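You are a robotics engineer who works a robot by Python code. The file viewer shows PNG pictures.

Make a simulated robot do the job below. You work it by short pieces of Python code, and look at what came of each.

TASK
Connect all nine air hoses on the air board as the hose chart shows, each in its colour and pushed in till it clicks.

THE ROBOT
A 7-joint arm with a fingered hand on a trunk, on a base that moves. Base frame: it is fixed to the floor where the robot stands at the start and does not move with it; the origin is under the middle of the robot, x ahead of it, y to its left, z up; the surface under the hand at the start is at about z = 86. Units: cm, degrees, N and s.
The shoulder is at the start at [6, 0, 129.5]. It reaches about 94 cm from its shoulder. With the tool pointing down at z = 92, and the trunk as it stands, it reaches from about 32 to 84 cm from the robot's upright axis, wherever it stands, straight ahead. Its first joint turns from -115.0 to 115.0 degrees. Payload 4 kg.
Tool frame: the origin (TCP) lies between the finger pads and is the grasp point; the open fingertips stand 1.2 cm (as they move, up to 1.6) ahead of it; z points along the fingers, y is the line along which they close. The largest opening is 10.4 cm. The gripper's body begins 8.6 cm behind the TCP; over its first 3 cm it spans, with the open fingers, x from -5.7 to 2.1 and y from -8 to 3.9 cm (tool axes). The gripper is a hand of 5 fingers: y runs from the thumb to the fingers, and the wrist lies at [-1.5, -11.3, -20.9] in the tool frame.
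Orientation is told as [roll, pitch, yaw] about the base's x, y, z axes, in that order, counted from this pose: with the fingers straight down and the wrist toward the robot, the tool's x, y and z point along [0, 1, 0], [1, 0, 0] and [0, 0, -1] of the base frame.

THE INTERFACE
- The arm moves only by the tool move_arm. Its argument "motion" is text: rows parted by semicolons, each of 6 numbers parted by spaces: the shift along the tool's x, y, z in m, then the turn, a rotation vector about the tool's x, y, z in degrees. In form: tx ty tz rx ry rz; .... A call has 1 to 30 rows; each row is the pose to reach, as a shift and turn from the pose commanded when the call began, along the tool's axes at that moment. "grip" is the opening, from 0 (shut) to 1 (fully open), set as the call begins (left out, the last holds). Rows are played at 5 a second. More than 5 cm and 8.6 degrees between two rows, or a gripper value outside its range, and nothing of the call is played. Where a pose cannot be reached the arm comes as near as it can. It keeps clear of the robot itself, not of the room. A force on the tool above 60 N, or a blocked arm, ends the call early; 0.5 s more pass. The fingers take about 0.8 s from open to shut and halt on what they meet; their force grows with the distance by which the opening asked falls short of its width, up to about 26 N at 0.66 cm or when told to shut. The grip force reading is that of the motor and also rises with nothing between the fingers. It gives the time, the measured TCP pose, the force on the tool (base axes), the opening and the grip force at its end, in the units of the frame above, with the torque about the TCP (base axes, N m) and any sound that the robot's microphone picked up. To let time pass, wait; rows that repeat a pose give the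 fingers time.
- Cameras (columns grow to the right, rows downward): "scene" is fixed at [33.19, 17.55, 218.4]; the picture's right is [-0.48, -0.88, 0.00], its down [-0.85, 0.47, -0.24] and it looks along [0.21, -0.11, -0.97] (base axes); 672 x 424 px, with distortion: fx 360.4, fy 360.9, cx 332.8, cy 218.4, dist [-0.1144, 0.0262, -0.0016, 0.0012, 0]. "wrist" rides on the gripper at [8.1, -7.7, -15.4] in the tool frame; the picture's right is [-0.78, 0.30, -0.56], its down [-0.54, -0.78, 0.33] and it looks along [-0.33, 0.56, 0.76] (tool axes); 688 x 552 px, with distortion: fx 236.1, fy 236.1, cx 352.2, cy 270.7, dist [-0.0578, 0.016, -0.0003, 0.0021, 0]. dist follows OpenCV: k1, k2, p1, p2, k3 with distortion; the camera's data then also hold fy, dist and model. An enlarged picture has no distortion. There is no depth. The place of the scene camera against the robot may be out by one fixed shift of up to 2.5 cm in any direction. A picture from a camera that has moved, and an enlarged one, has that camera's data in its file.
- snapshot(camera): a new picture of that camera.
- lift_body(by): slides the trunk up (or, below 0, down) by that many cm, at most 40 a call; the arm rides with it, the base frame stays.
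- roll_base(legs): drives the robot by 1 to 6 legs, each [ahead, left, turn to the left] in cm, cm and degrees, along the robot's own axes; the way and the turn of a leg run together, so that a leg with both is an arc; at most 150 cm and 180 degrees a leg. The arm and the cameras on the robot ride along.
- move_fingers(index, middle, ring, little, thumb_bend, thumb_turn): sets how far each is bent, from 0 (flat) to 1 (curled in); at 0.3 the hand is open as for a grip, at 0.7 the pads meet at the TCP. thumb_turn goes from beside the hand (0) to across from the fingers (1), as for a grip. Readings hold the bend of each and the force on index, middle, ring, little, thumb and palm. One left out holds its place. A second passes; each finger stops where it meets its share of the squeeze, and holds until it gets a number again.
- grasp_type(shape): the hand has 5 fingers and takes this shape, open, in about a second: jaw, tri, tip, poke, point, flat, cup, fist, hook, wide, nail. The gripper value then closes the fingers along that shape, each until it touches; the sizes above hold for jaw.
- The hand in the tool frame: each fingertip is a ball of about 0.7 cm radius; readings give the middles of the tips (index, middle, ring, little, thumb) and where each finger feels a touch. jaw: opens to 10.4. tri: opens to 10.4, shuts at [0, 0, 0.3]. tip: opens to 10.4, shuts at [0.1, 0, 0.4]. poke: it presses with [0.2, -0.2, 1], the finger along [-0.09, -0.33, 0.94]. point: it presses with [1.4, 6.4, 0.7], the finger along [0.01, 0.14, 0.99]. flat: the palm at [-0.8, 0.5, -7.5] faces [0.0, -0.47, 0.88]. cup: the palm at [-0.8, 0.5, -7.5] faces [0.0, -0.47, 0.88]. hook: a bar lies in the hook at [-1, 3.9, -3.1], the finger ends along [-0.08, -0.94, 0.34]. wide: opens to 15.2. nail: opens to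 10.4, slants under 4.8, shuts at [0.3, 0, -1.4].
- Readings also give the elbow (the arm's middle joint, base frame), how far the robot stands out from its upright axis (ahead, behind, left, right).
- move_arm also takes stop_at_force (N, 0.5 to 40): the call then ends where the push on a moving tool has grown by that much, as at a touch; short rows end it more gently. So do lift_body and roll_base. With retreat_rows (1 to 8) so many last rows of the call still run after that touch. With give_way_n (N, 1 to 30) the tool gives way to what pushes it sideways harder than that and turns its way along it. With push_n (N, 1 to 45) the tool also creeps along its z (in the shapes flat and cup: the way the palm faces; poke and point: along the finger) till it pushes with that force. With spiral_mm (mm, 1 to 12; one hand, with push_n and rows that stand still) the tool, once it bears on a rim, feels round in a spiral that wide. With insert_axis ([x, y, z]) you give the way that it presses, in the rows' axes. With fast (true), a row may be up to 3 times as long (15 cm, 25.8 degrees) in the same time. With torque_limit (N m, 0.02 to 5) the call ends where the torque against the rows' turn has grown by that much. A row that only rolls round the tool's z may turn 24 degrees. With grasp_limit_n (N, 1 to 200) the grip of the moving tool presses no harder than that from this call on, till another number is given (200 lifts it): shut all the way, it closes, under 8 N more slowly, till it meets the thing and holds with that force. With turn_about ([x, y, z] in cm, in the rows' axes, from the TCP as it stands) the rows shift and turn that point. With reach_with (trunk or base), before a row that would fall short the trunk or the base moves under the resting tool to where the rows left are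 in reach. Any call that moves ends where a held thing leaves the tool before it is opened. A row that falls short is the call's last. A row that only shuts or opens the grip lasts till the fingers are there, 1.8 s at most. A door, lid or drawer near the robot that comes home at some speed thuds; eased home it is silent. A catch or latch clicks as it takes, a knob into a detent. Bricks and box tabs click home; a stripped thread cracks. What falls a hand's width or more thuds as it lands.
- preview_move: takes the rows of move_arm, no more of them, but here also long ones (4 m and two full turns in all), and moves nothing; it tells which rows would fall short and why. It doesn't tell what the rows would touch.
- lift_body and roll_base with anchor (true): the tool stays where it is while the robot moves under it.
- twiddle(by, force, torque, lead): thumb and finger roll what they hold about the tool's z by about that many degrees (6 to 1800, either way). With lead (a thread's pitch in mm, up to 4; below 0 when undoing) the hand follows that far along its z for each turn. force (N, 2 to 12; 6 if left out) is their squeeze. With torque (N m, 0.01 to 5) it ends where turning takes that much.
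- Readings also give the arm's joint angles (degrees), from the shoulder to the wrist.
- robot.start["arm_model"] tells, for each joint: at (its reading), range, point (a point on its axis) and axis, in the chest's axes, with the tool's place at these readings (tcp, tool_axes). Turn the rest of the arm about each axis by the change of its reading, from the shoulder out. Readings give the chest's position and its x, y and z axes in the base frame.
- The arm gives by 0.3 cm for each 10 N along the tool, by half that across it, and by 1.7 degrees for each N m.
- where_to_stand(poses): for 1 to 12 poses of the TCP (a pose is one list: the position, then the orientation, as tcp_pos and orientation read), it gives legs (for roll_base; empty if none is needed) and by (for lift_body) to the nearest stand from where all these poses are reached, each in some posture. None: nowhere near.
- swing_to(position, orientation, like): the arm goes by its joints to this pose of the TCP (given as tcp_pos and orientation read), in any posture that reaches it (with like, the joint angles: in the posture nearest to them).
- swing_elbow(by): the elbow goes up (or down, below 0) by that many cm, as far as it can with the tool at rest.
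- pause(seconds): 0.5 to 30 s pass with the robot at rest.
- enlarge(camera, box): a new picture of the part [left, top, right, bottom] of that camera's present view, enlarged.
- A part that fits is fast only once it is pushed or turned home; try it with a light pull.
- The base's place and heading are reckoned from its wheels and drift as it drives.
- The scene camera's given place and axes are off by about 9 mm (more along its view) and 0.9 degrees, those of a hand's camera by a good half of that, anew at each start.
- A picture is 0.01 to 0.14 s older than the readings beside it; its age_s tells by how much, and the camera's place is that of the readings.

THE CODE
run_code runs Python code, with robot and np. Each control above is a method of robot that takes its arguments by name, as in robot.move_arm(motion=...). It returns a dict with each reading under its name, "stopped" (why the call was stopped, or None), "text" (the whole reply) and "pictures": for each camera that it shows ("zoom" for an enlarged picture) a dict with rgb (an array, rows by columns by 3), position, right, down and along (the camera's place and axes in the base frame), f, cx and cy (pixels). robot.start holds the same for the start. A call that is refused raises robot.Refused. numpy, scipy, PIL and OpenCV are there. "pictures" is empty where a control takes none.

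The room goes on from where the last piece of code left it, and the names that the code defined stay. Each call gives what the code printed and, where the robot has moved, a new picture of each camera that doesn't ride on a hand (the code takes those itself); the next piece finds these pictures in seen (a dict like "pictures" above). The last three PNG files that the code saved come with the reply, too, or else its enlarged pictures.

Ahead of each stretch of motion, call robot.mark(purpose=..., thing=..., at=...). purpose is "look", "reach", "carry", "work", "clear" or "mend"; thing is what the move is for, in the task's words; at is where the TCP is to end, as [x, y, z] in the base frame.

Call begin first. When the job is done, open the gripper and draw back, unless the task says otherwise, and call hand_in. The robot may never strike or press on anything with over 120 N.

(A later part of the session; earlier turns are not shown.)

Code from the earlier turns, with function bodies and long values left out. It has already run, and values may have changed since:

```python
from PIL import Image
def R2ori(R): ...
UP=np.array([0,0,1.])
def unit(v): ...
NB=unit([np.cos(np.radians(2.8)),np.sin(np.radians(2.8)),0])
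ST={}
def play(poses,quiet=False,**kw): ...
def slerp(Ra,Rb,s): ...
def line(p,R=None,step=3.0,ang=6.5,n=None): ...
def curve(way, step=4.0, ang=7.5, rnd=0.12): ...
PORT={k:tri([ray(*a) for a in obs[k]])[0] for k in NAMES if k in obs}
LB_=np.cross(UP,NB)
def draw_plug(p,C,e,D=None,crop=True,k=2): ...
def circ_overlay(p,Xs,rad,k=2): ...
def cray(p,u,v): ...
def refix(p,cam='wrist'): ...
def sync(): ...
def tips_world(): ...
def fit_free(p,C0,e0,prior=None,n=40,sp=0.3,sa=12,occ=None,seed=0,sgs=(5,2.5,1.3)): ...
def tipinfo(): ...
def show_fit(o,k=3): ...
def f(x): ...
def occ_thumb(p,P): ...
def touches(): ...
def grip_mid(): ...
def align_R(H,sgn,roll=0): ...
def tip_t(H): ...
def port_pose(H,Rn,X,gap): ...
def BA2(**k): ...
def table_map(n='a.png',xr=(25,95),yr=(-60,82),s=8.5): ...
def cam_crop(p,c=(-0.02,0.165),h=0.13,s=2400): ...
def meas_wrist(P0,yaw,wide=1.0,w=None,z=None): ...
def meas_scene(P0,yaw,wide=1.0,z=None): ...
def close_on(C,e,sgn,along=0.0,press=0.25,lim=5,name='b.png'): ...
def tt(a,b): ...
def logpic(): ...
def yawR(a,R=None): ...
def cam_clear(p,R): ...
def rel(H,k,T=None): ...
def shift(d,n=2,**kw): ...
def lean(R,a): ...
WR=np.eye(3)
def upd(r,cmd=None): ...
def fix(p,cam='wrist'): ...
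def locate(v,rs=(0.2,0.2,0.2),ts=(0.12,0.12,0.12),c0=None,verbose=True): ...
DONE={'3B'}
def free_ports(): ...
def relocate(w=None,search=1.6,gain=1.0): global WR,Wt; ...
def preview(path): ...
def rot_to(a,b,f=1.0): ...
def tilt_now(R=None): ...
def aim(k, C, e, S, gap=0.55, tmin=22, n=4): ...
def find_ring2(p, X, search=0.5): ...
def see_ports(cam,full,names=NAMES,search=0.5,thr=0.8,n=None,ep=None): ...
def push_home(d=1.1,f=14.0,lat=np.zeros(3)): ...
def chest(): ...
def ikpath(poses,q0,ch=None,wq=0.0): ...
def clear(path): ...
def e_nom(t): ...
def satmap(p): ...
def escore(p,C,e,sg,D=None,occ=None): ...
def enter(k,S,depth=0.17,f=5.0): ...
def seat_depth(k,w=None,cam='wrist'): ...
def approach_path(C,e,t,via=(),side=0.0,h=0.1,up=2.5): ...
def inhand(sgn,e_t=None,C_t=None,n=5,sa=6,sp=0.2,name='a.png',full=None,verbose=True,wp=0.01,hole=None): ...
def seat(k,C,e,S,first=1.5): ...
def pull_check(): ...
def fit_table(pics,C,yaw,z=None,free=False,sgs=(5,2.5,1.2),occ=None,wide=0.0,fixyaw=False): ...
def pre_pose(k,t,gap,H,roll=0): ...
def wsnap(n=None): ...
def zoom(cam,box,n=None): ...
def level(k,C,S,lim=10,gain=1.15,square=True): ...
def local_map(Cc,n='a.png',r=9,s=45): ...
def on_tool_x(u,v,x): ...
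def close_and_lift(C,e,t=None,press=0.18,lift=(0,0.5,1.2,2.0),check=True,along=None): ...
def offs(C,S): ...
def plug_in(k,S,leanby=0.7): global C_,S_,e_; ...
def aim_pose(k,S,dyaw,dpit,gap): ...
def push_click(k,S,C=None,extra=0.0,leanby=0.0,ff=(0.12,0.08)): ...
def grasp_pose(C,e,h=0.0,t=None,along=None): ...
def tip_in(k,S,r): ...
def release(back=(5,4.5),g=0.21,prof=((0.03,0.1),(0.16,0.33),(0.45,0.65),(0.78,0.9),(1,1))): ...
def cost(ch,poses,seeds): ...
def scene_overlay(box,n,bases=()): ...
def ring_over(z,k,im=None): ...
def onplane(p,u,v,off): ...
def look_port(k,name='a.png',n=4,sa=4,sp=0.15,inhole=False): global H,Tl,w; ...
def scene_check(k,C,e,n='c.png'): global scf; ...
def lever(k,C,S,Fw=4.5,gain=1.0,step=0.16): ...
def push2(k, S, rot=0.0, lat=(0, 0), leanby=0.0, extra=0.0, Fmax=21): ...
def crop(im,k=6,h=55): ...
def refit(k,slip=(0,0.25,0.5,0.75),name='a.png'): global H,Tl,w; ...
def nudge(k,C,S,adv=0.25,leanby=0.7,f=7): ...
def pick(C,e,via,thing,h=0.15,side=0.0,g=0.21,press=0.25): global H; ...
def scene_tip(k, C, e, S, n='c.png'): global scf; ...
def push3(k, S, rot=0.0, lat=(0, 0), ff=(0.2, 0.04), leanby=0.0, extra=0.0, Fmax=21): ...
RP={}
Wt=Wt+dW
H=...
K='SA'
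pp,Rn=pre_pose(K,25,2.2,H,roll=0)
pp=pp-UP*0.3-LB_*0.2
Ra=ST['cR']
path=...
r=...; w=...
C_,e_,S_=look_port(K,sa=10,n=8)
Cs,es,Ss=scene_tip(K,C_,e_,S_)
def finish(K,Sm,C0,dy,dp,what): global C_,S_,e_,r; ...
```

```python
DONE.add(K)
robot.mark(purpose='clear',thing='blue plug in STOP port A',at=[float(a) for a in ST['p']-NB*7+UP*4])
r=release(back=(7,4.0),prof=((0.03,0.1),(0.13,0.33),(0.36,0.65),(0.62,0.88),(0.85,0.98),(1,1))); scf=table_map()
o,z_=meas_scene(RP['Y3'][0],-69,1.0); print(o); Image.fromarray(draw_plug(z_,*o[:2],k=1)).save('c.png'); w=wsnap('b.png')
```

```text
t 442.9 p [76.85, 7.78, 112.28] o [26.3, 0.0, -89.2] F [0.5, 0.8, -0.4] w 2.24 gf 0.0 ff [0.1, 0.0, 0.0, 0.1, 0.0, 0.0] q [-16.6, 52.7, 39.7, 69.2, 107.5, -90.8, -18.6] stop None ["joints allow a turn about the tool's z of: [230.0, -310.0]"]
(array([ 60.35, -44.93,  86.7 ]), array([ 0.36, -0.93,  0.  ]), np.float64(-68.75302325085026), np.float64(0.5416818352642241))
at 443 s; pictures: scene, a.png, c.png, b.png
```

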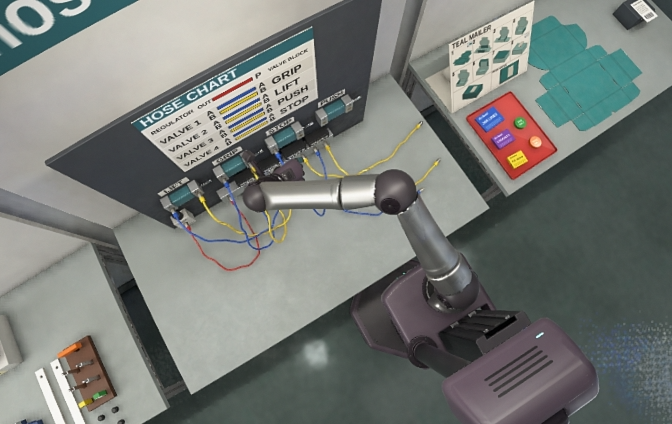

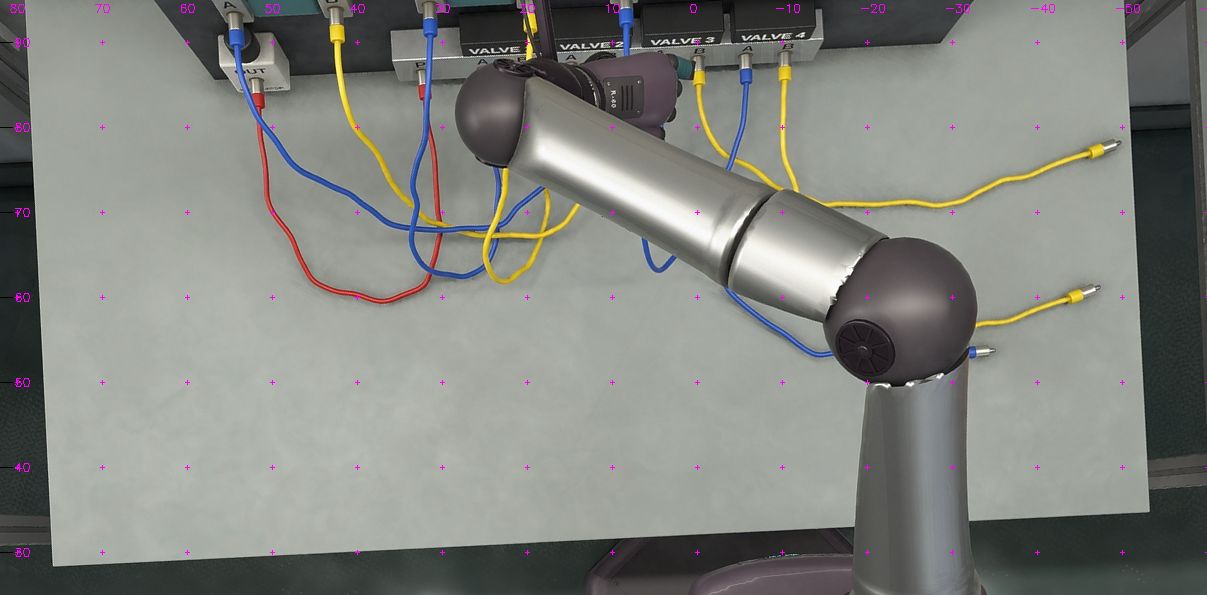

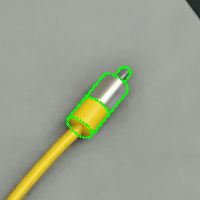

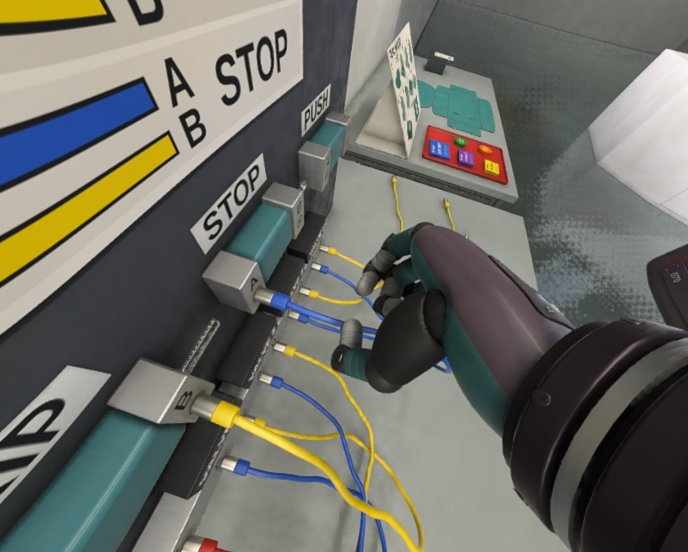

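```python
C,e=o[0]+[-0.05,0.0,0],o[1]; TP=33; ROLL=0
print(clear(approach_path(C,e,TP,via=[((68,-6,111),0.25),((62,-32,101),0.75)])))
pick(C,e,[((68,-6,111),0.25),((62,-32,101),0.75)],'free end of the yellow hose from valve 4 port B')
```

```text
clearance to face plane: camera 6.6 wrist 13.1 hand 8.6
6.593625610943931
19 ['every row is in reach']
t 447.8 p [60.55, -47.07, 85.95] o [32.9, 0.2, -159.1] F [-0.7, 0.4, -0.3] w 2.24 gf 0.0 ff [0.1, 0.0, 0.0, 0.1, 0.0, 0.0] q [27.0, 70.3, 12.7, 84.6, 111.3, -66.3, 22.1] stop None ["joints allow a turn about the tool's z of: [190.0, -360.0]"]
err 0.2520805890301902
  seen [ 60.27 -44.8   86.7 ] -68.6 0.49 expected [ 60.3  -44.93  86.7 ] -68.8
t 449.7 p [60.54, -46.82, 85.5] o [32.9, 0.2, -159.0] F [0.3, -0.6, 3.2] w 0.93 gf 6.2 ff [6.6, 0.0, 0.1, 0.0, 6.9, 0.0] q [26.7, 70.9, 12.7, 84.4, 111.2, -66.2, 22.6] stop None ['mean force: [0.29, -0.84, 2.74]', 'touch: [[0.34, 0.64, -1.29], -, -, -, [0.19, -0.75, -1.4]]', "joints allow a turn about the tool's z of: [190.0, -360.0]"]
  tips tool [0.27, 1.03, -1.39] [0.25, -1.3, -1.59] world [ 59.09 -44.93  86.81] [ 61.21 -43.96  86.98] gap 2.34 bend [0.75, 0.99, 1.0, 1.0, 0.5, 1.0]
t 450.5 p [60.49, -46.81, 85.52] o [32.9, 0.1, -159.1] F [-0.1, 0.2, 3.2] w 0.76 gf 25.8 ff [24.5, 0.1, 0.1, 0.0, 22.7, 0.1] q [26.7, 70.9, 12.7, 84.5, 111.3, -66.3, 22.6] stop None ['mean force: [0.23, -0.39, 2.9]', 'touch: [[0.46, 0.6, -1.14], -, -, -, [0.42, -0.77, -1.26]]', "joints allow a turn about the tool's z of: [190.0, -360.0]"]
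  tips tool [0.27, 1.03, -1.39] [0.25, -1.3, -1.59] world [ 59.04 -44.92  86.83] [ 61.17 -43.95  86.99] gap 2.34 bend [0.75, 1.0, 1.0, 1.0, 0.5, 1.0]
  C [ 60.11 -44.77  86.78] yaw -69.1 pitch -1.3 score 0.472 tool [ 0.59 -0.14 -1.21] [0.83 0.01 0.56]
at 451 s; pictures: scene, c.png, a.png
```

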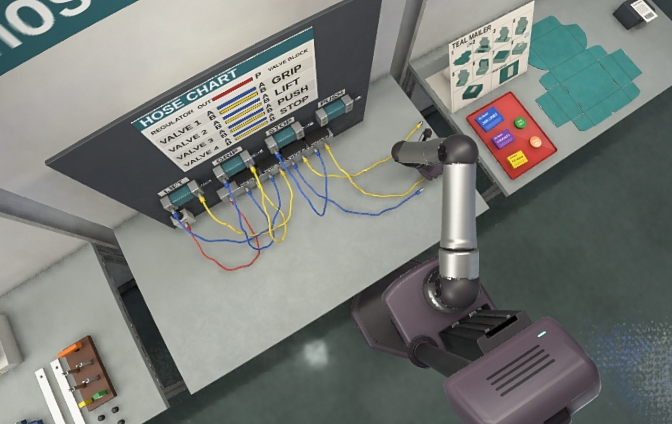

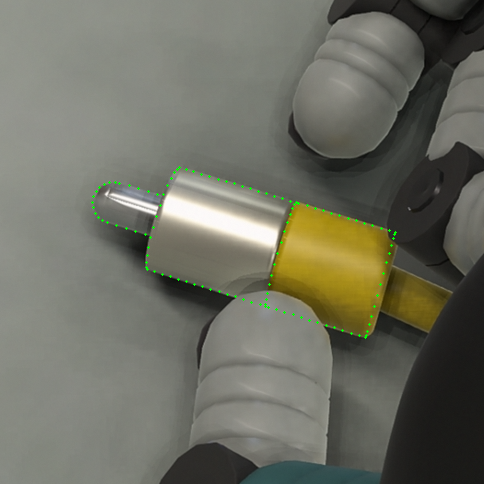

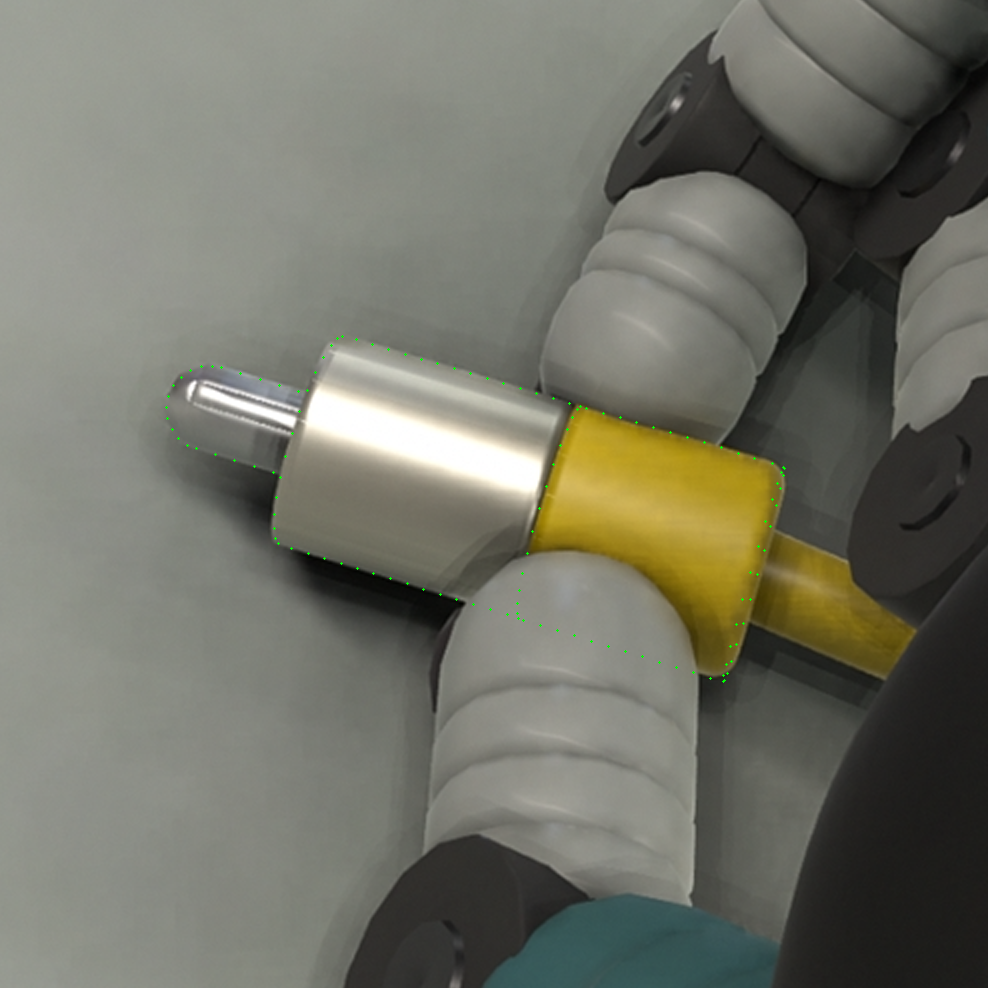

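```python
K='SB'; H['e']=e_nom(33); H['C']=np.array([0.59,-0.16,-1.21])
pp,Rn=pre_pose(K,25,1.8,H,roll=0); pp=pp-UP*0.2; sync(); Ra=ST['cR']
path=curve([(ST['cp']+UP*3.2+[-0.2,0.6,0],slerp(Ra,Rn,0.04)),(np.array([60,-36,94.]),slerp(Ra,Rn,0.35)),(np.array([63,-15,103.]),slerp(Ra,Rn,0.8)),(np.array([72,-2.5,107.7]),Rn),(pp-NB*3.5,Rn),(pp,Rn)],step=3.6,ang=7.2)
print(pp,R2ori(Rn)); print([np.round(q) for q,_ in ikpath(path,ST['r']['joint angles'])][::4])
if preview(path) and clear(path)>-1.5:
    robot.mark(purpose='carry',thing='yellow hose plug to STOP port B',at=[float(a) for a in pp])
    r=play(path); C_,e_,S_=look_port(K,sa=10,n=8); tipinfo(); Cs,es,Ss=scene_tip(K,C_,e_,S_)
    Image.fromarray(w['rgb']).save('b.png')
```

```text
[ 80.96  -0.25 108.37] [ 25.     0.   -87.14]
[array([ 27.,  69.,  13.,  86., 111., -66.,  22.]), array([ 21.,  53.,  17., 108., 101., -63.,  21.]), array([ 12.,  43.,  26., 116., 102., -66.,  15.]), array([  4.,  39.,  34., 111., 106., -71.,   2.]), array([ -4.,  46.,  37.,  90., 106., -77., -15.])]
20 ['every row is in reach']
  clearance to face plane: camera 1.6 wrist 8.3 hand 3.7
t 455.7 p [82.02, -2.2, 108.22] o [24.8, -0.3, -88.1] F [0.1, -0.4, 0.5] w 0.69 gf 13.4 ff [12.8, 0.0, 0.0, 0.0, 12.6, 0.1] q [-6.8, 54.0, 35.0, 72.2, 105.3, -79.3, -24.8] stop None ['touch: [[0.58, 0.41, -1.2], -, -, -, [0.41, -0.82, -1.26]]', "joints allow a turn about the tool's z of: [240.0, -300.0]"]
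  locate ['SB', 'PA', 'PB'] [ 0.07  0.01 -0.05  0.02 -0.04 -0.01] res 0.14
  inhand [ 0.71 -0.21 -1.19] [ 0.89 -0.04  0.45] 0.484
  S rel port (in,left,up) [-1.25  0.12  0.  ] C [-3.56  0.04  0.09] yaw 2.1 pitch -2.2
  tips tool [0.53, 0.83, -1.38] [0.27, -1.37, -1.55] world [ 81.3   -1.03 109.79] [ 80.9    1.15 109.82] gap 2.22 bend [0.75, 1.0, 1.0, 1.0, 0.5, 1.0]
  scene tip shift -0.15 [ 4  5  6  7  8  9 10 10 10  9  8  7  6  6  5  5  4  4  4  3  3]
at 456 s; pictures: scene, a.png, c.png, b.png
```

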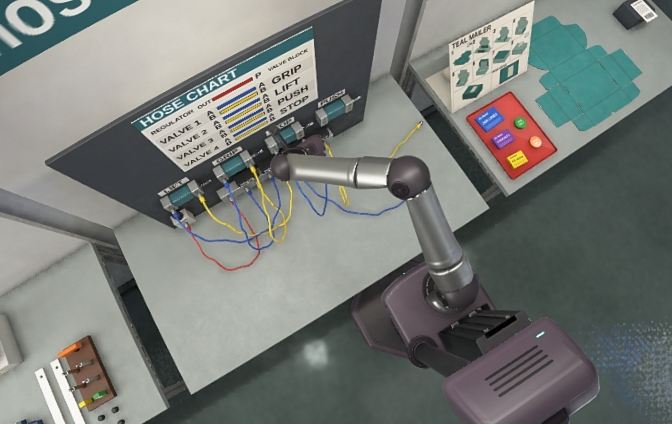

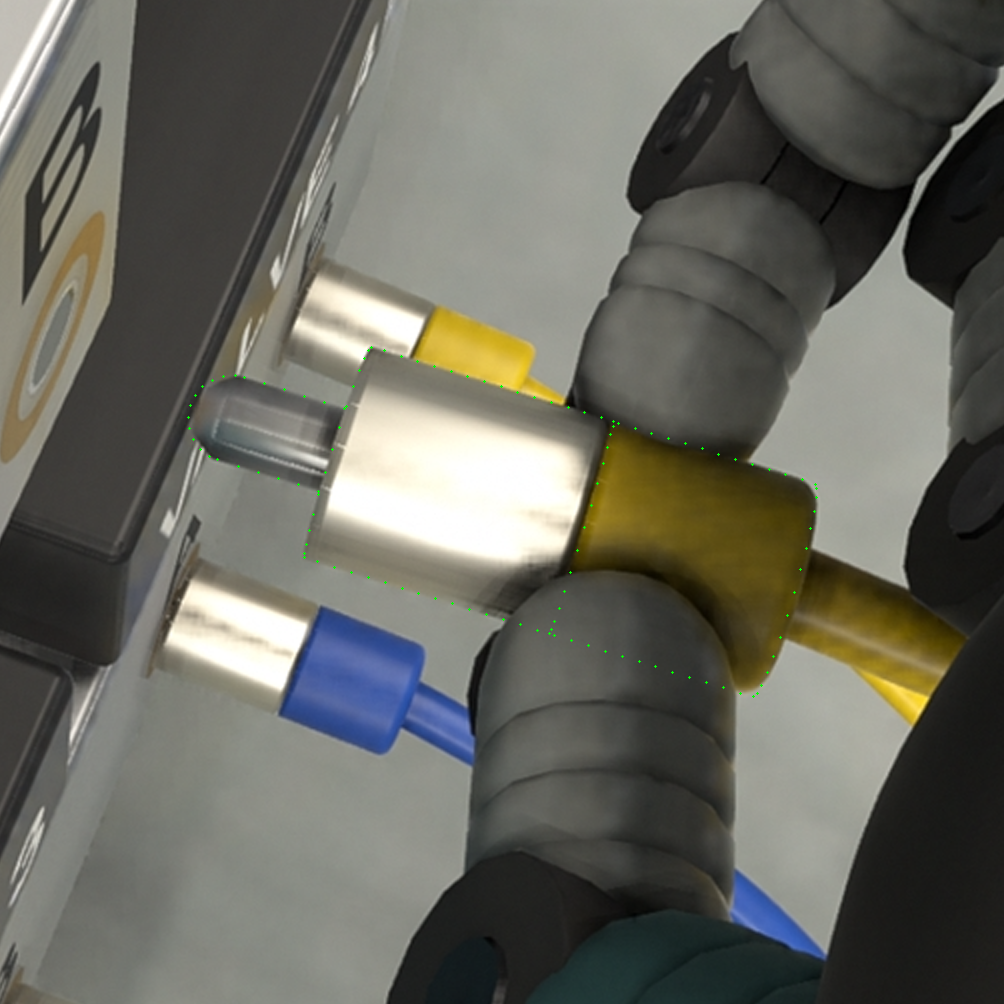

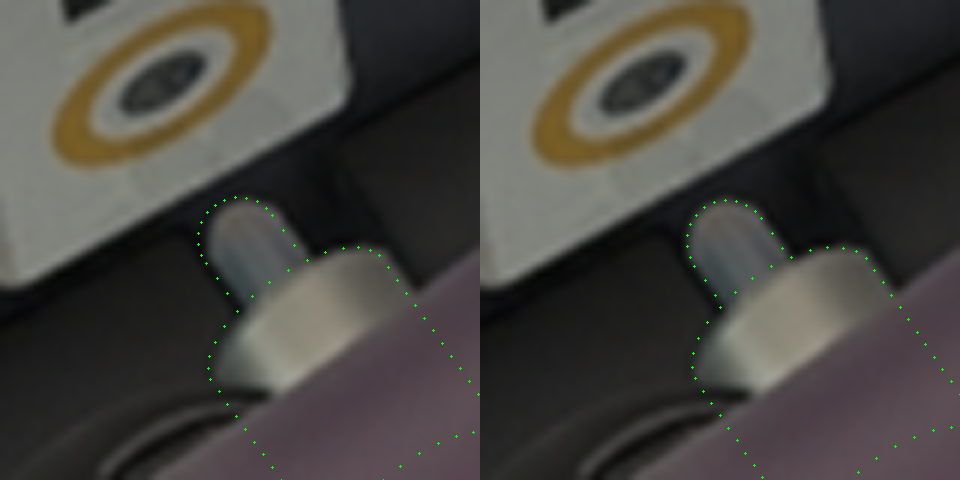

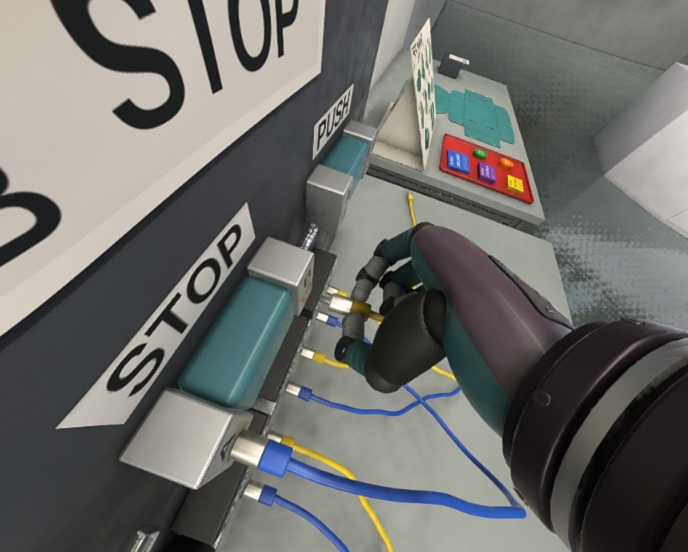

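```python
ok=finish(K,S_+(Ss-S_)*0.5,C_,-2.0,-2.0,'push yellow plug into STOP port B')
```

```text
t 456.9 p [82.54, -2.23, 108.1] o [26.9, -0.1, -89.8] F [-0.3, 0.1, 0.3] w 0.69 gf 12.9 ff [13.0, 0.0, 0.0, 0.0, 12.5, 0.0] q [-7.4, 54.5, 34.3, 71.6, 104.6, -79.2, -21.8] stop None ['touch: [[0.49, 0.51, -1.2], -, -, -, [0.46, -0.85, -1.25]]', "joints allow a turn about the tool's z of: [240.0, -300.0]"]
  locate ['SB', 'PA', 'PB'] [-0.19 -0.03 -0.02 -0.14 -0.09  0.06] res 0.35
  inhand [ 0.71 -0.21 -1.19] [ 0.89 -0.04  0.45] 0.448
  S rel port (in,left,up) [-0.8  -0.05 -0.07] C [-3.12 -0.06 -0.07] yaw 0.3 pitch -0.0
expected pitch -1.8
t 458.6 p [83.4, -2.15, 108.22] o [27.1, -0.1, -89.8] F [-2.4, 1.9, -0.4] w 0.69 gf 26.1 ff [20.3, 0.0, 0.0, 0.0, 21.7, 0.0] q [-7.8, 55.7, 34.1, 69.3, 104.4, -79.3, -23.1] stop None ['touch: [[0.32, 0.56, -1.21], -, -, -, [0.39, -0.87, -1.32]]', "joints allow a turn about the tool's z of: [240.0, -300.0]"]
  locate ['SB', 'PA'] [ 0.01 -0.01 -0.07 -0.06 -0.17  0.07] res 0.07
  inhand [ 0.64 -0.17 -1.13] [ 0.92 -0.05  0.39] 0.462
  S rel port (in,left,up) [0.04 0.   0.02] C [-2.27 -0.03 -0.14] yaw 0.8 pitch 3.9
t 461.4 p [84.57, -1.96, 108.35] o [27.4, 0.0, -90.0] F [-15.1, -1.5, -1.6] w 0.67 gf 26.7 ff [26.5, 0.0, 0.0, 0.1, 23.2, 0.0] q [-8.3, 57.2, 33.9, 66.0, 104.2, -79.7, -24.5] stop None ['touch: [[0.26, 0.42, -1.1], -, -, -, [0.29, -0.79, -1.31]]', "joints allow a turn about the tool's z of: [240.0, -290.0]", 'heard: snap']
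  clearance to face plane: camera -0.9 wrist 5.7 hand 0.8
  tips tool [0.26, 1.03, -1.39] [-0.03, -1.21, -1.62] world [ 83.47  -1.09 109.72] [ 83.09   1.15 109.78] gap 2.27 bend [0.75, 1.0, 1.0, 1.0, 0.5, 1.0]
snap True
t 462.5 p [84.3, -2.0, 108.34] o [27.6, 0.1, -89.9] F [6.0, -0.2, -2.3] w 0.57 gf 26.1 ff [22.6, 0.0, 0.0, 0.0, 21.8, 0.0] q [-8.0, 56.1, 34.0, 67.9, 104.1, -79.3, -23.5] stop None ['touch: [[0.39, 0.51, -1.1], -, -, -, [0.3, -0.8, -1.31]]', "joints allow a turn about the tool's z of: [240.0, -300.0]"]
at 463 s; pictures: scene, a.png, b.png
```

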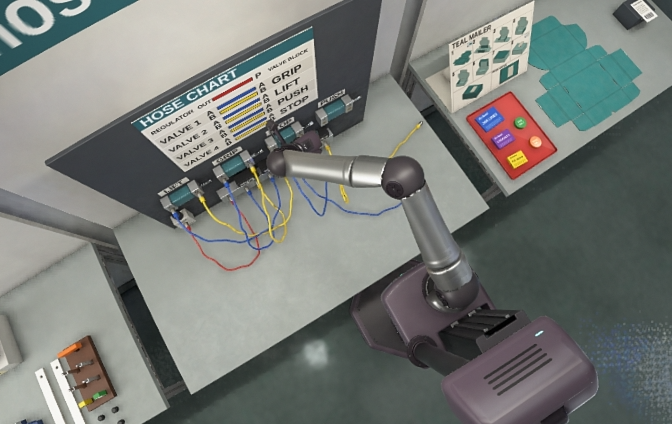

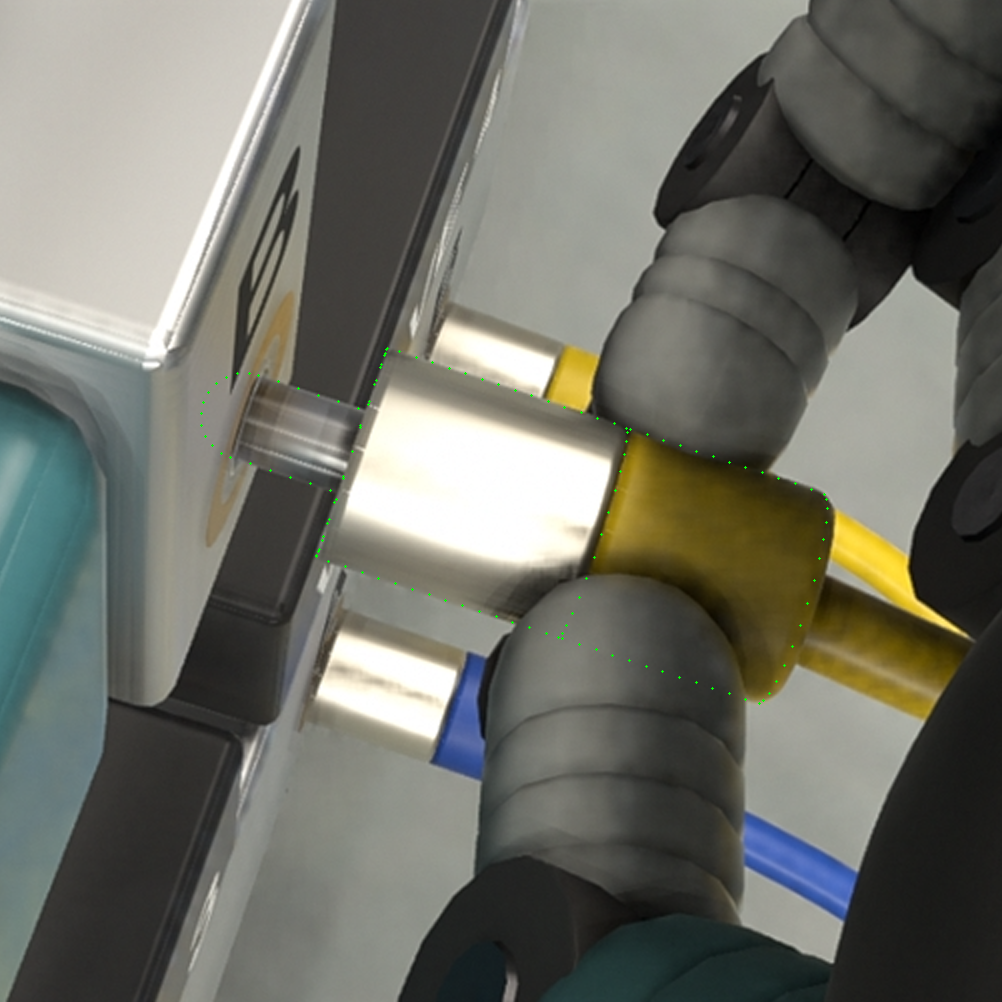

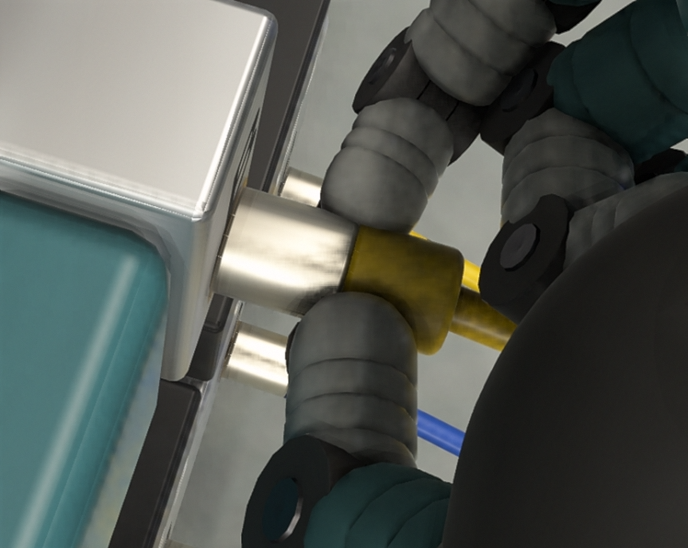

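```python
DONE.add(K)
robot.mark(purpose='clear',thing='yellow plug in STOP port B',at=[float(a) for a in ST['p']-NB*7+UP*4])
r=release(back=(7,4.0),prof=((0.03,0.1),(0.13,0.33),(0.36,0.65),(0.62,0.88),(0.85,0.98),(1,1))); scf=table_map()
w=wsnap('b.png'); o3,z3=meas_wrist(RP['B1'][0],-83.5,wide=1.0,w=w); print(o3,RP['B1'][0]); Image.fromarray(draw_plug(z3,*o3[:2],k=2)).save('c.png')
```

```text
t 464.7 p [77.41, -2.23, 112.3] o [27.5, 0.0, -90.0] F [-0.2, -0.1, -0.2] w 2.23 gf 0.1 ff [0.1, 0.0, 0.1, 0.0, 0.0, 0.0] q [-5.4, 44.9, 37.2, 82.8, 107.7, -80.8, -18.4] stop None ["joints allow a turn about the tool's z of: [230.0, -320.0]"]
(array([ 53.9 , -32.24,  86.7 ]), array([ 0.61, -0.79,  0.  ]), np.float64(-52.32922307925338), np.float64(0.01971235484896802)) [ 53.62 -32.47  86.7 ]
at 465 s; pictures: scene, a.png, b.png, c.png
```

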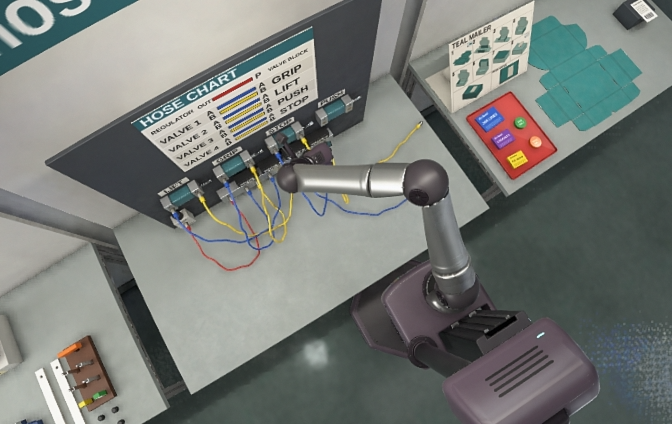

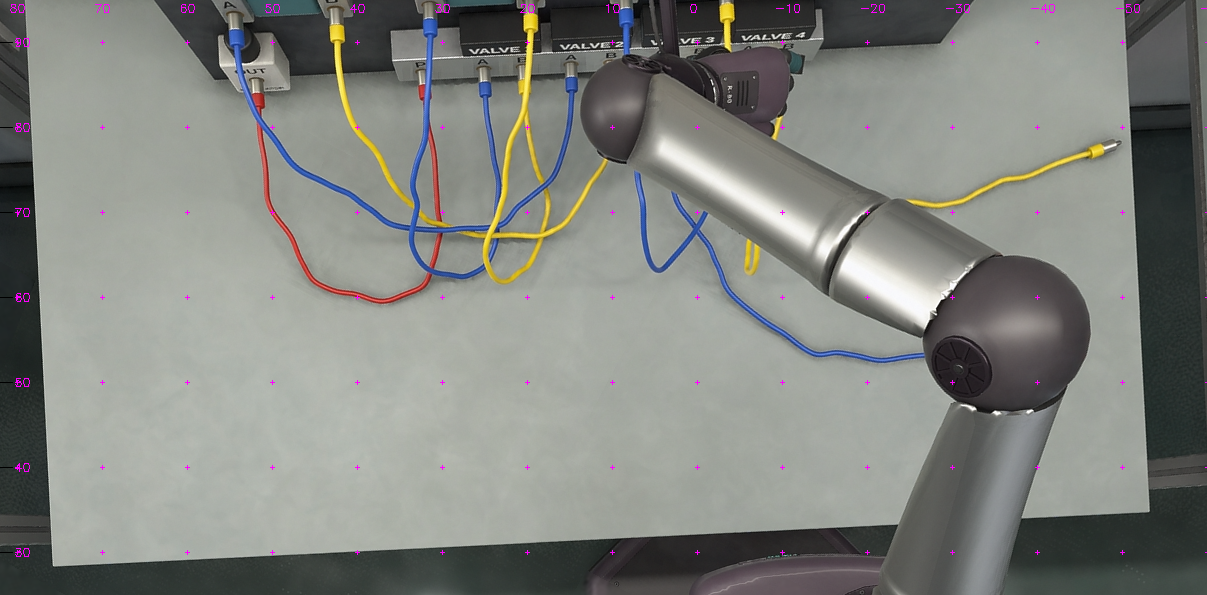

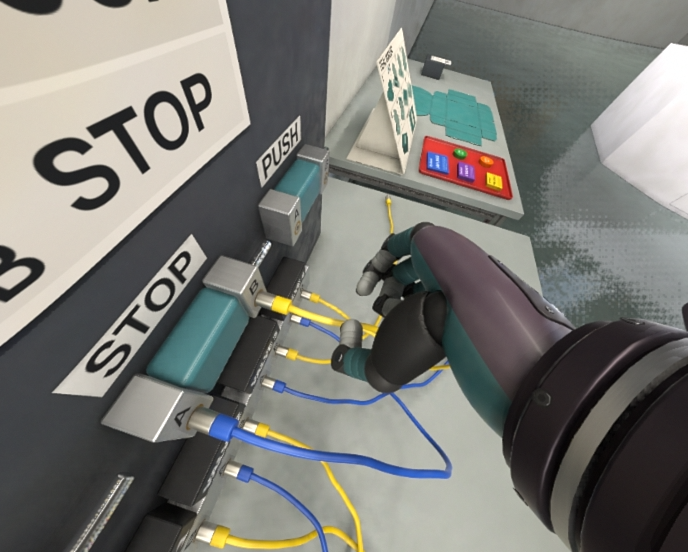

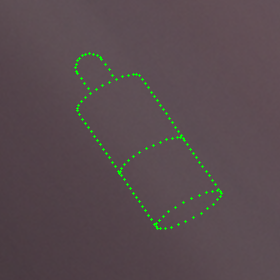

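```python
C,e=RP['B1'][0]+[-0.08,0.06,0],RP['B1'][1]; TP=33; ROLL=0
vv=[((66,-10,111),0.25),((56,-25,100),0.75)]
print(clear(approach_path(C,e,TP,via=vv)))
pick(C,e,vv,'free end of the blue hose from valve 3 port A')
```

```text
clearance to face plane: camera 6.9 wrist 13.4 hand 8.7
6.947117832275211
16 ['every row is in reach']
t 468.8 p [53.34, -34.24, 85.95] o [32.9, -0.2, -174.0] F [-0.2, 0.5, -0.7] w 2.22 gf 0.2 ff [0.0, 0.0, 0.0, 0.1, 0.0, 0.0] q [17.1, 67.5, 14.4, 95.9, 127.9, -68.9, 40.4] stop None ["joints allow a turn about the tool's z of: [150.0, -360.0]"]
err 0.5063876846717892
  seen [ 53.44 -32.4   86.7 ] -85.1 0.41 expected [ 53.54 -32.41  86.7 ] -83.5
t 470.7 p [53.96, -34.32, 85.52] o [33.1, 0.0, -174.1] F [0.2, 1.1, 4.5] w 0.9 gf 5.9 ff [8.2, 0.1, 0.2, 0.1, 7.6, 0.0] q [16.9, 68.5, 14.3, 94.5, 127.7, -69.0, 40.3] stop None ['mean force: [-1.33, 0.56, 4.32]', 'touch: [[0.13, 0.71, -1.13], -, -, -, [0.28, -0.87, -1.37]]', "joints allow a turn about the tool's z of: [150.0, -360.0]"]
  tips tool [0.41, 1.0, -1.48] [0.34, -1.3, -1.59] world [ 52.52 -32.25  86.98] [ 54.79 -31.87  87.04] gap 2.3 bend [0.74, 0.99, 1.0, 1.0, 0.5, 1.0]
t 471.5 p [53.94, -34.32, 85.53] o [33.1, 0.0, -174.1] F [-0.4, 1.1, 4.9] w 0.78 gf 25.9 ff [26.7, 0.0, 0.1, 0.2, 23.2, 0.0] q [16.9, 68.5, 14.3, 94.5, 127.7, -69.1, 40.3] stop None ['mean force: [-0.74, 0.46, 4.72]', 'touch: [[0.36, 0.68, -1.02], -, -, -, [0.47, -0.77, -1.35]]', "joints allow a turn about the tool's z of: [150.0, -360.0]"]
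  tips tool [0.41, 1.0, -1.48] [0.27, -1.19, -1.54] world [ 52.5  -32.25  86.99] [ 54.66 -31.85  86.97] gap 2.2 bend [0.75, 1.0, 1.0, 1.0, 0.5, 1.0]
  C [ 53.6  -32.35  86.79] yaw -84.7 pitch -0.9 score 0.408 tool [ 0.67 -0.12 -1.16] [0.83 0.02 0.56]
at 472 s; pictures: scene, c.png, a.png
```

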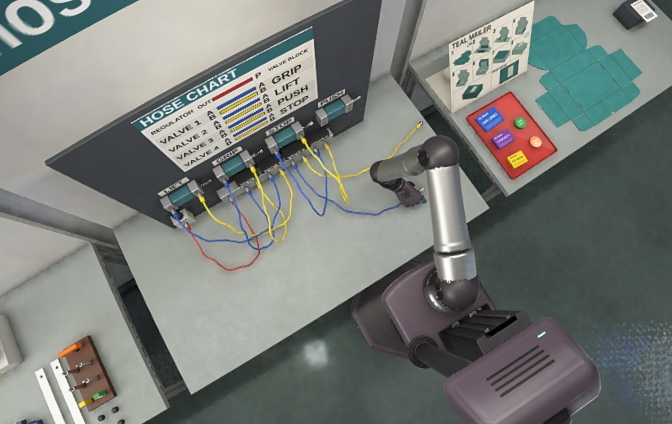

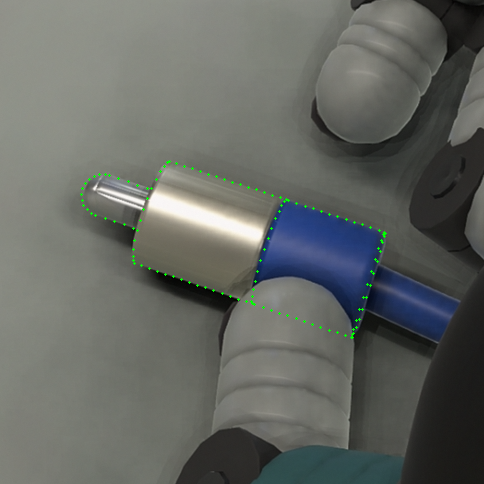

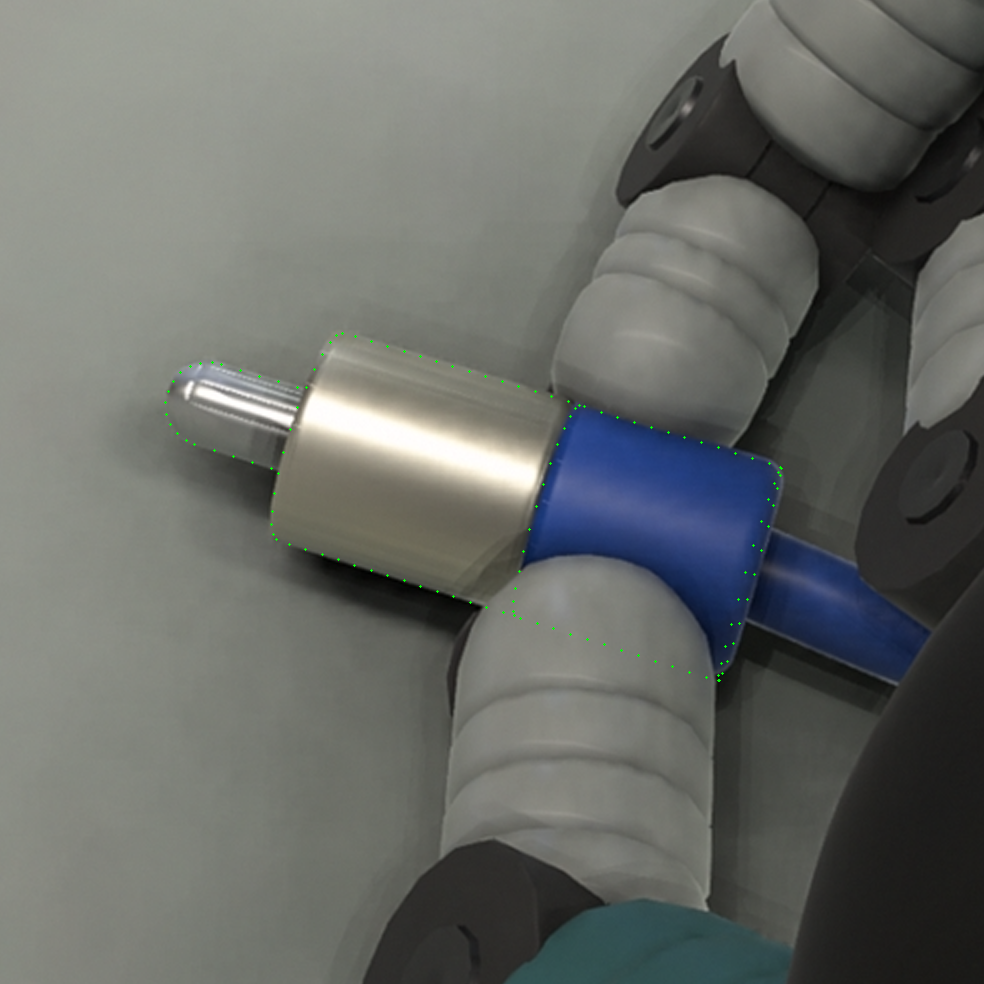

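```python
K='PA'; H['e']=e_nom(33); H['C']=np.array([0.66,-0.15,-1.16])
pp,Rn=pre_pose(K,26,1.9,H,roll=0); pp=pp-UP*0.2; sync(); Ra=ST['cR']
path=curve([(ST['cp']+UP*3.2+[0,0.5,0],slerp(Ra,Rn,0.04)),(np.array([56,-28,94.]),slerp(Ra,Rn,0.4)),(np.array([62,-19,102.]),slerp(Ra,Rn,0.82)),(np.array([72,-12,107.5]),Rn),(pp-NB*3.5,Rn),(pp,Rn)],step=3.4,ang=7.0)
print(pp,R2ori(Rn)); print([np.round(q) for q,_ in ikpath(path,ST['r']['joint angles'])][::4])
if preview(path) and clear(path)>-1.5:
    robot.mark(purpose='carry',thing='blue hose plug to PUSH port A',at=[float(a) for a in pp])
    r=play(path); C_,e_,S_=look_port(K,sa=10,n=8); tipinfo(); Cs,es,Ss=scene_tip(K,C_,e_,S_)
    Image.fromarray(w['rgb']).save('b.png')
```

```text
[ 81.25  -9.42 108.34] [ 26.     0.   -87.14]
[array([ 17.,  67.,  15.,  96., 128., -69.,  40.]), array([ 12.,  56.,  17., 109., 117., -68.,  34.]), array([  8.,  45.,  22., 117., 107., -66.,  22.]), array([  7.,  36.,  27., 116., 102., -63.,   3.]), array([  4.,  40.,  31.,  98., 104., -65., -18.])]
20 ['every row is in reach']
  clearance to face plane: camera 2.1 wrist 8.8 hand 3.9
t 476.5 p [81.76, -11.48, 108.16] o [26.2, 0.2, -87.4] F [0.1, 0.9, -0.4] w 0.75 gf 11.9 ff [9.9, 0.0, 0.0, 0.0, 10.1, 0.0] q [2.6, 47.1, 30.8, 83.4, 104.6, -67.6, -25.3] stop None ['touch: [[0.48, 0.59, -1.19], -, -, -, [0.3, -0.84, -1.35]]', "joints allow a turn about the tool's z of: [250.0, -300.0]"]
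  locate ['PA', 'PB'] [ 0.02 -0.01 -0.08 -0.09 -0.07  0.01] res 0.07
  inhand [ 0.79 -0.14 -1.1 ] [ 0.89 -0.01  0.45] 0.472
  S rel port (in,left,up) [-1.8  -0.21 -0.01] C [-4.11 -0.25  0.02] yaw 1.0 pitch -0.9
  tips tool [0.5, 1.01, -1.19] [0.29, -1.28, -1.48] world [ 81.28 -10.6  109.56] [ 80.84  -8.33 109.73] gap 2.32 bend [0.74, 1.0, 1.0, 1.0, 0.5, 1.0]
  scene tip shift 0.10 [2 3 3 3 4 5 5 6 7 7 8 8 8 8 7 7 6 6 5 4 4]
at 477 s; pictures: scene, a.png, c.png, b.png
```

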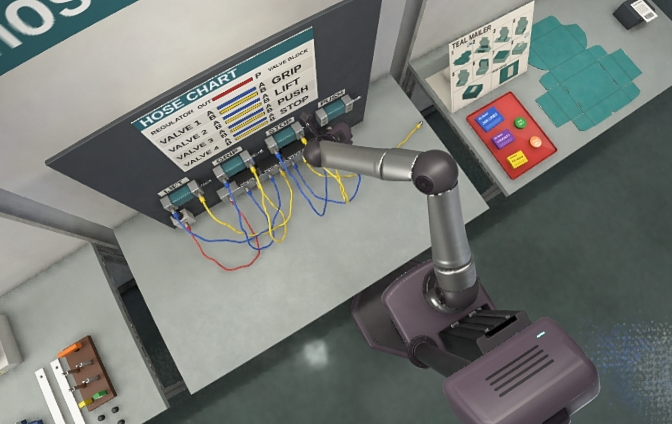

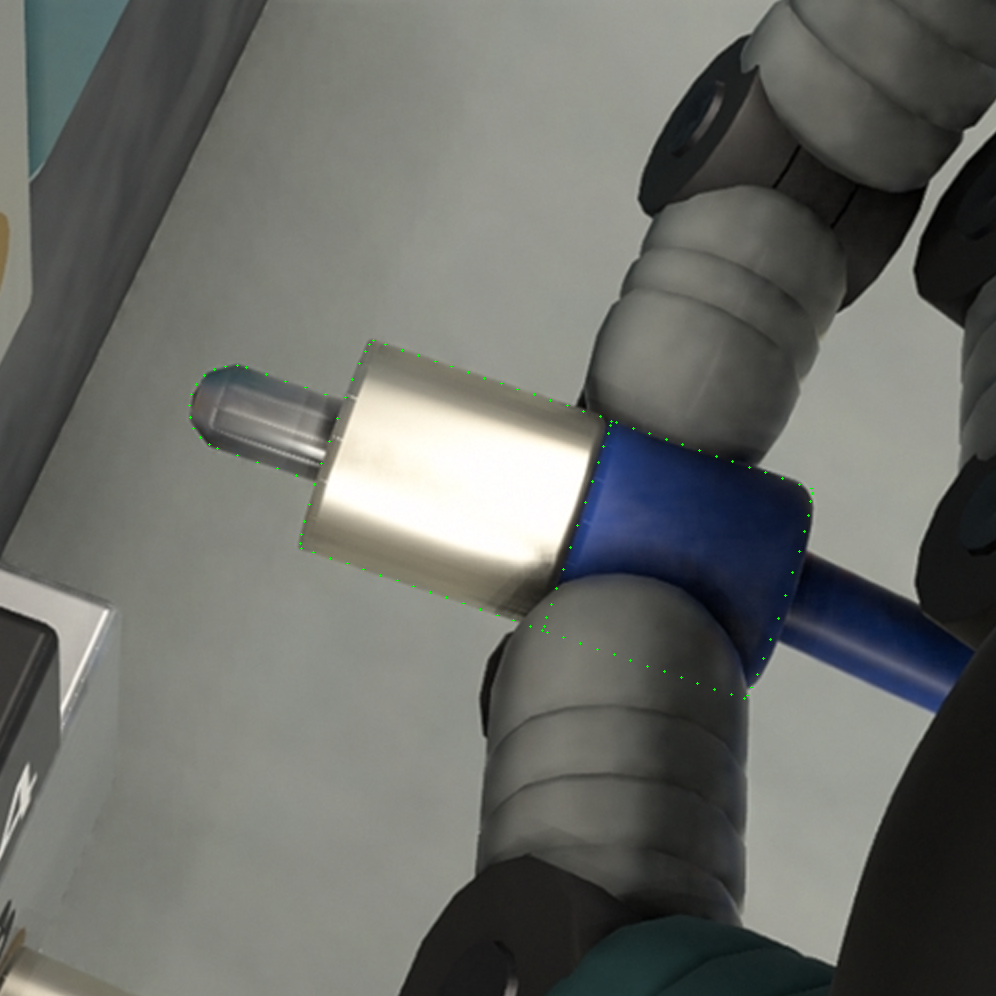

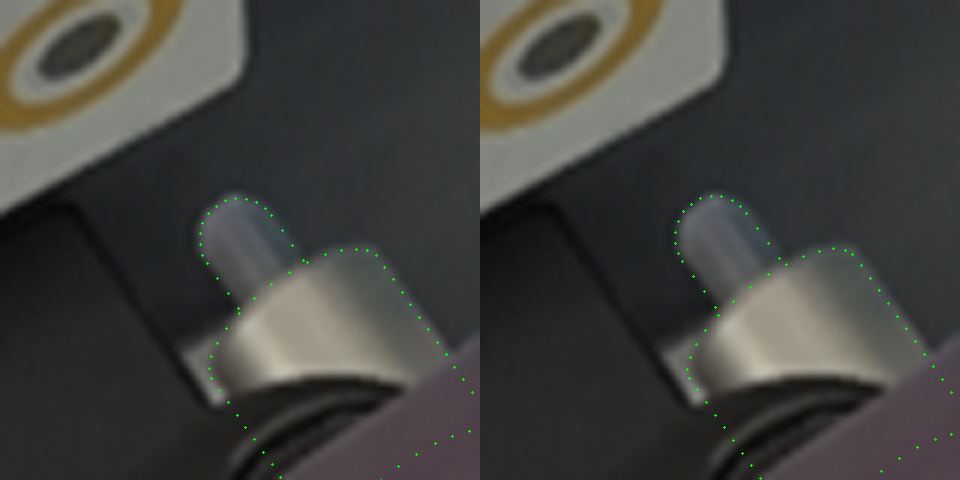

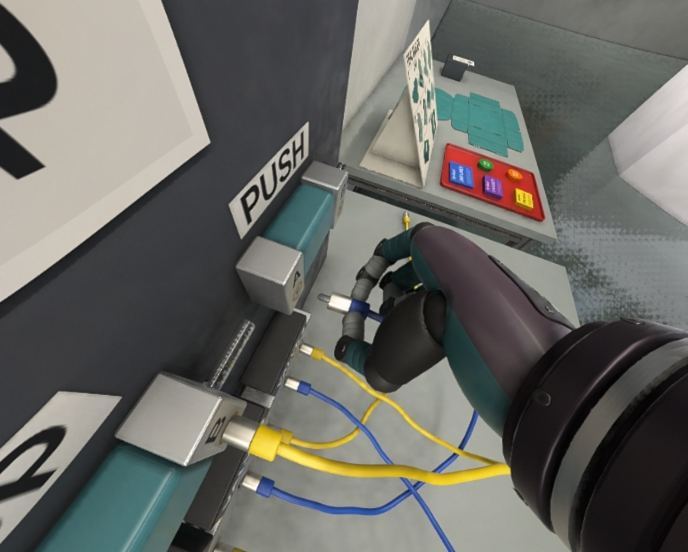

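```python
ok=finish(K,S_+(Ss-S_)*0.5,C_,-1.5,1.0,'push blue plug into PUSH port A')
```

```text
t 477.6 p [82.86, -11.25, 108.34] o [25.0, 0.0, -88.8] F [0.6, -0.7, -0.7] w 0.72 gf 11.7 ff [9.9, 0.0, 0.1, 0.0, 9.9, 0.1] q [1.6, 49.2, 30.8, 79.0, 106.0, -70.2, -27.5] stop None ['touch: [[0.5, 0.64, -1.17], -, -, -, [0.28, -0.75, -1.35]]', "joints allow a turn about the tool's z of: [250.0, -290.0]"]
  locate ['PA', 'PB'] [-0.05 -0.01  0.03 -0.01 -0.01  0.06] res 0.11
  inhand [ 0.79 -0.13 -1.08] [ 0.89 -0.01  0.46] 0.479
  S rel port (in,left,up) [-0.78 -0.11 -0.05] C [-3.09 -0.08  0.03] yaw -0.6 pitch -2.0
expected pitch -0.8
t 479.3 p [83.75, -11.18, 108.19] o [25.0, 0.0, -88.8] F [-4.6, -1.3, 0.2] w 0.7 gf 26.1 ff [19.7, 0.0, 0.0, 0.0, 18.4, 0.0] q [1.1, 50.6, 30.7, 76.6, 106.0, -70.6, -28.5] stop None ['touch: [[0.53, 0.56, -1.13], -, -, -, [0.46, -0.7, -1.27]]', "joints allow a turn about the tool's z of: [250.0, -290.0]"]
  locate ['PA', 'PB'] [ 0.01 -0.01 -0.1  -0.12 -0.02  0.  ] res 0.09
  inhand [ 0.76 -0.1  -1.13] [0.91 0.   0.41] 0.415
  S rel port (in,left,up) [0.05 0.02 0.01] C [-2.26  0.08 -0.03] yaw -1.6 pitch 1.0
t 481.6 p [84.55, -11.16, 108.19] o [25.6, 0.1, -89.0] F [-15.9, -1.9, -0.7] w 0.7 gf 26.0 ff [25.0, 0.0, 0.0, 0.1, 23.1, 0.0] q [0.7, 51.9, 30.5, 74.1, 105.7, -70.7, -29.3] stop None ['touch: [[0.38, 0.67, -1.22], -, -, -, [0.32, -0.65, -1.3]]', "joints allow a turn about the tool's z of: [250.0, -290.0]", 'heard: snap']
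  clearance to face plane: camera -1.0 wrist 5.6 hand 1.1
  tips tool [0.23, 0.94, -1.41] [0.16, -1.08, -1.6] world [ 83.66 -10.18 109.6 ] [ 83.46  -8.16 109.75] gap 2.03 bend [0.75, 1.0, 1.0, 1.0, 0.5, 1.0]
snap True
t 482.8 p [84.35, -11.14, 108.24] o [25.6, 0.2, -88.8] F [2.8, -1.1, -1.8] w 0.67 gf 25.9 ff [23.2, 0.0, 0.0, 0.0, 21.5, 0.1] q [1.0, 50.9, 30.6, 75.8, 105.7, -70.4, -28.5] stop None ['touch: [[0.38, 0.59, -1.1], -, -, -, [0.4, -0.73, -1.28]]', "joints allow a turn about the tool's z of: [250.0, -290.0]"]
at 483 s; pictures: scene, a.png, b.png
```

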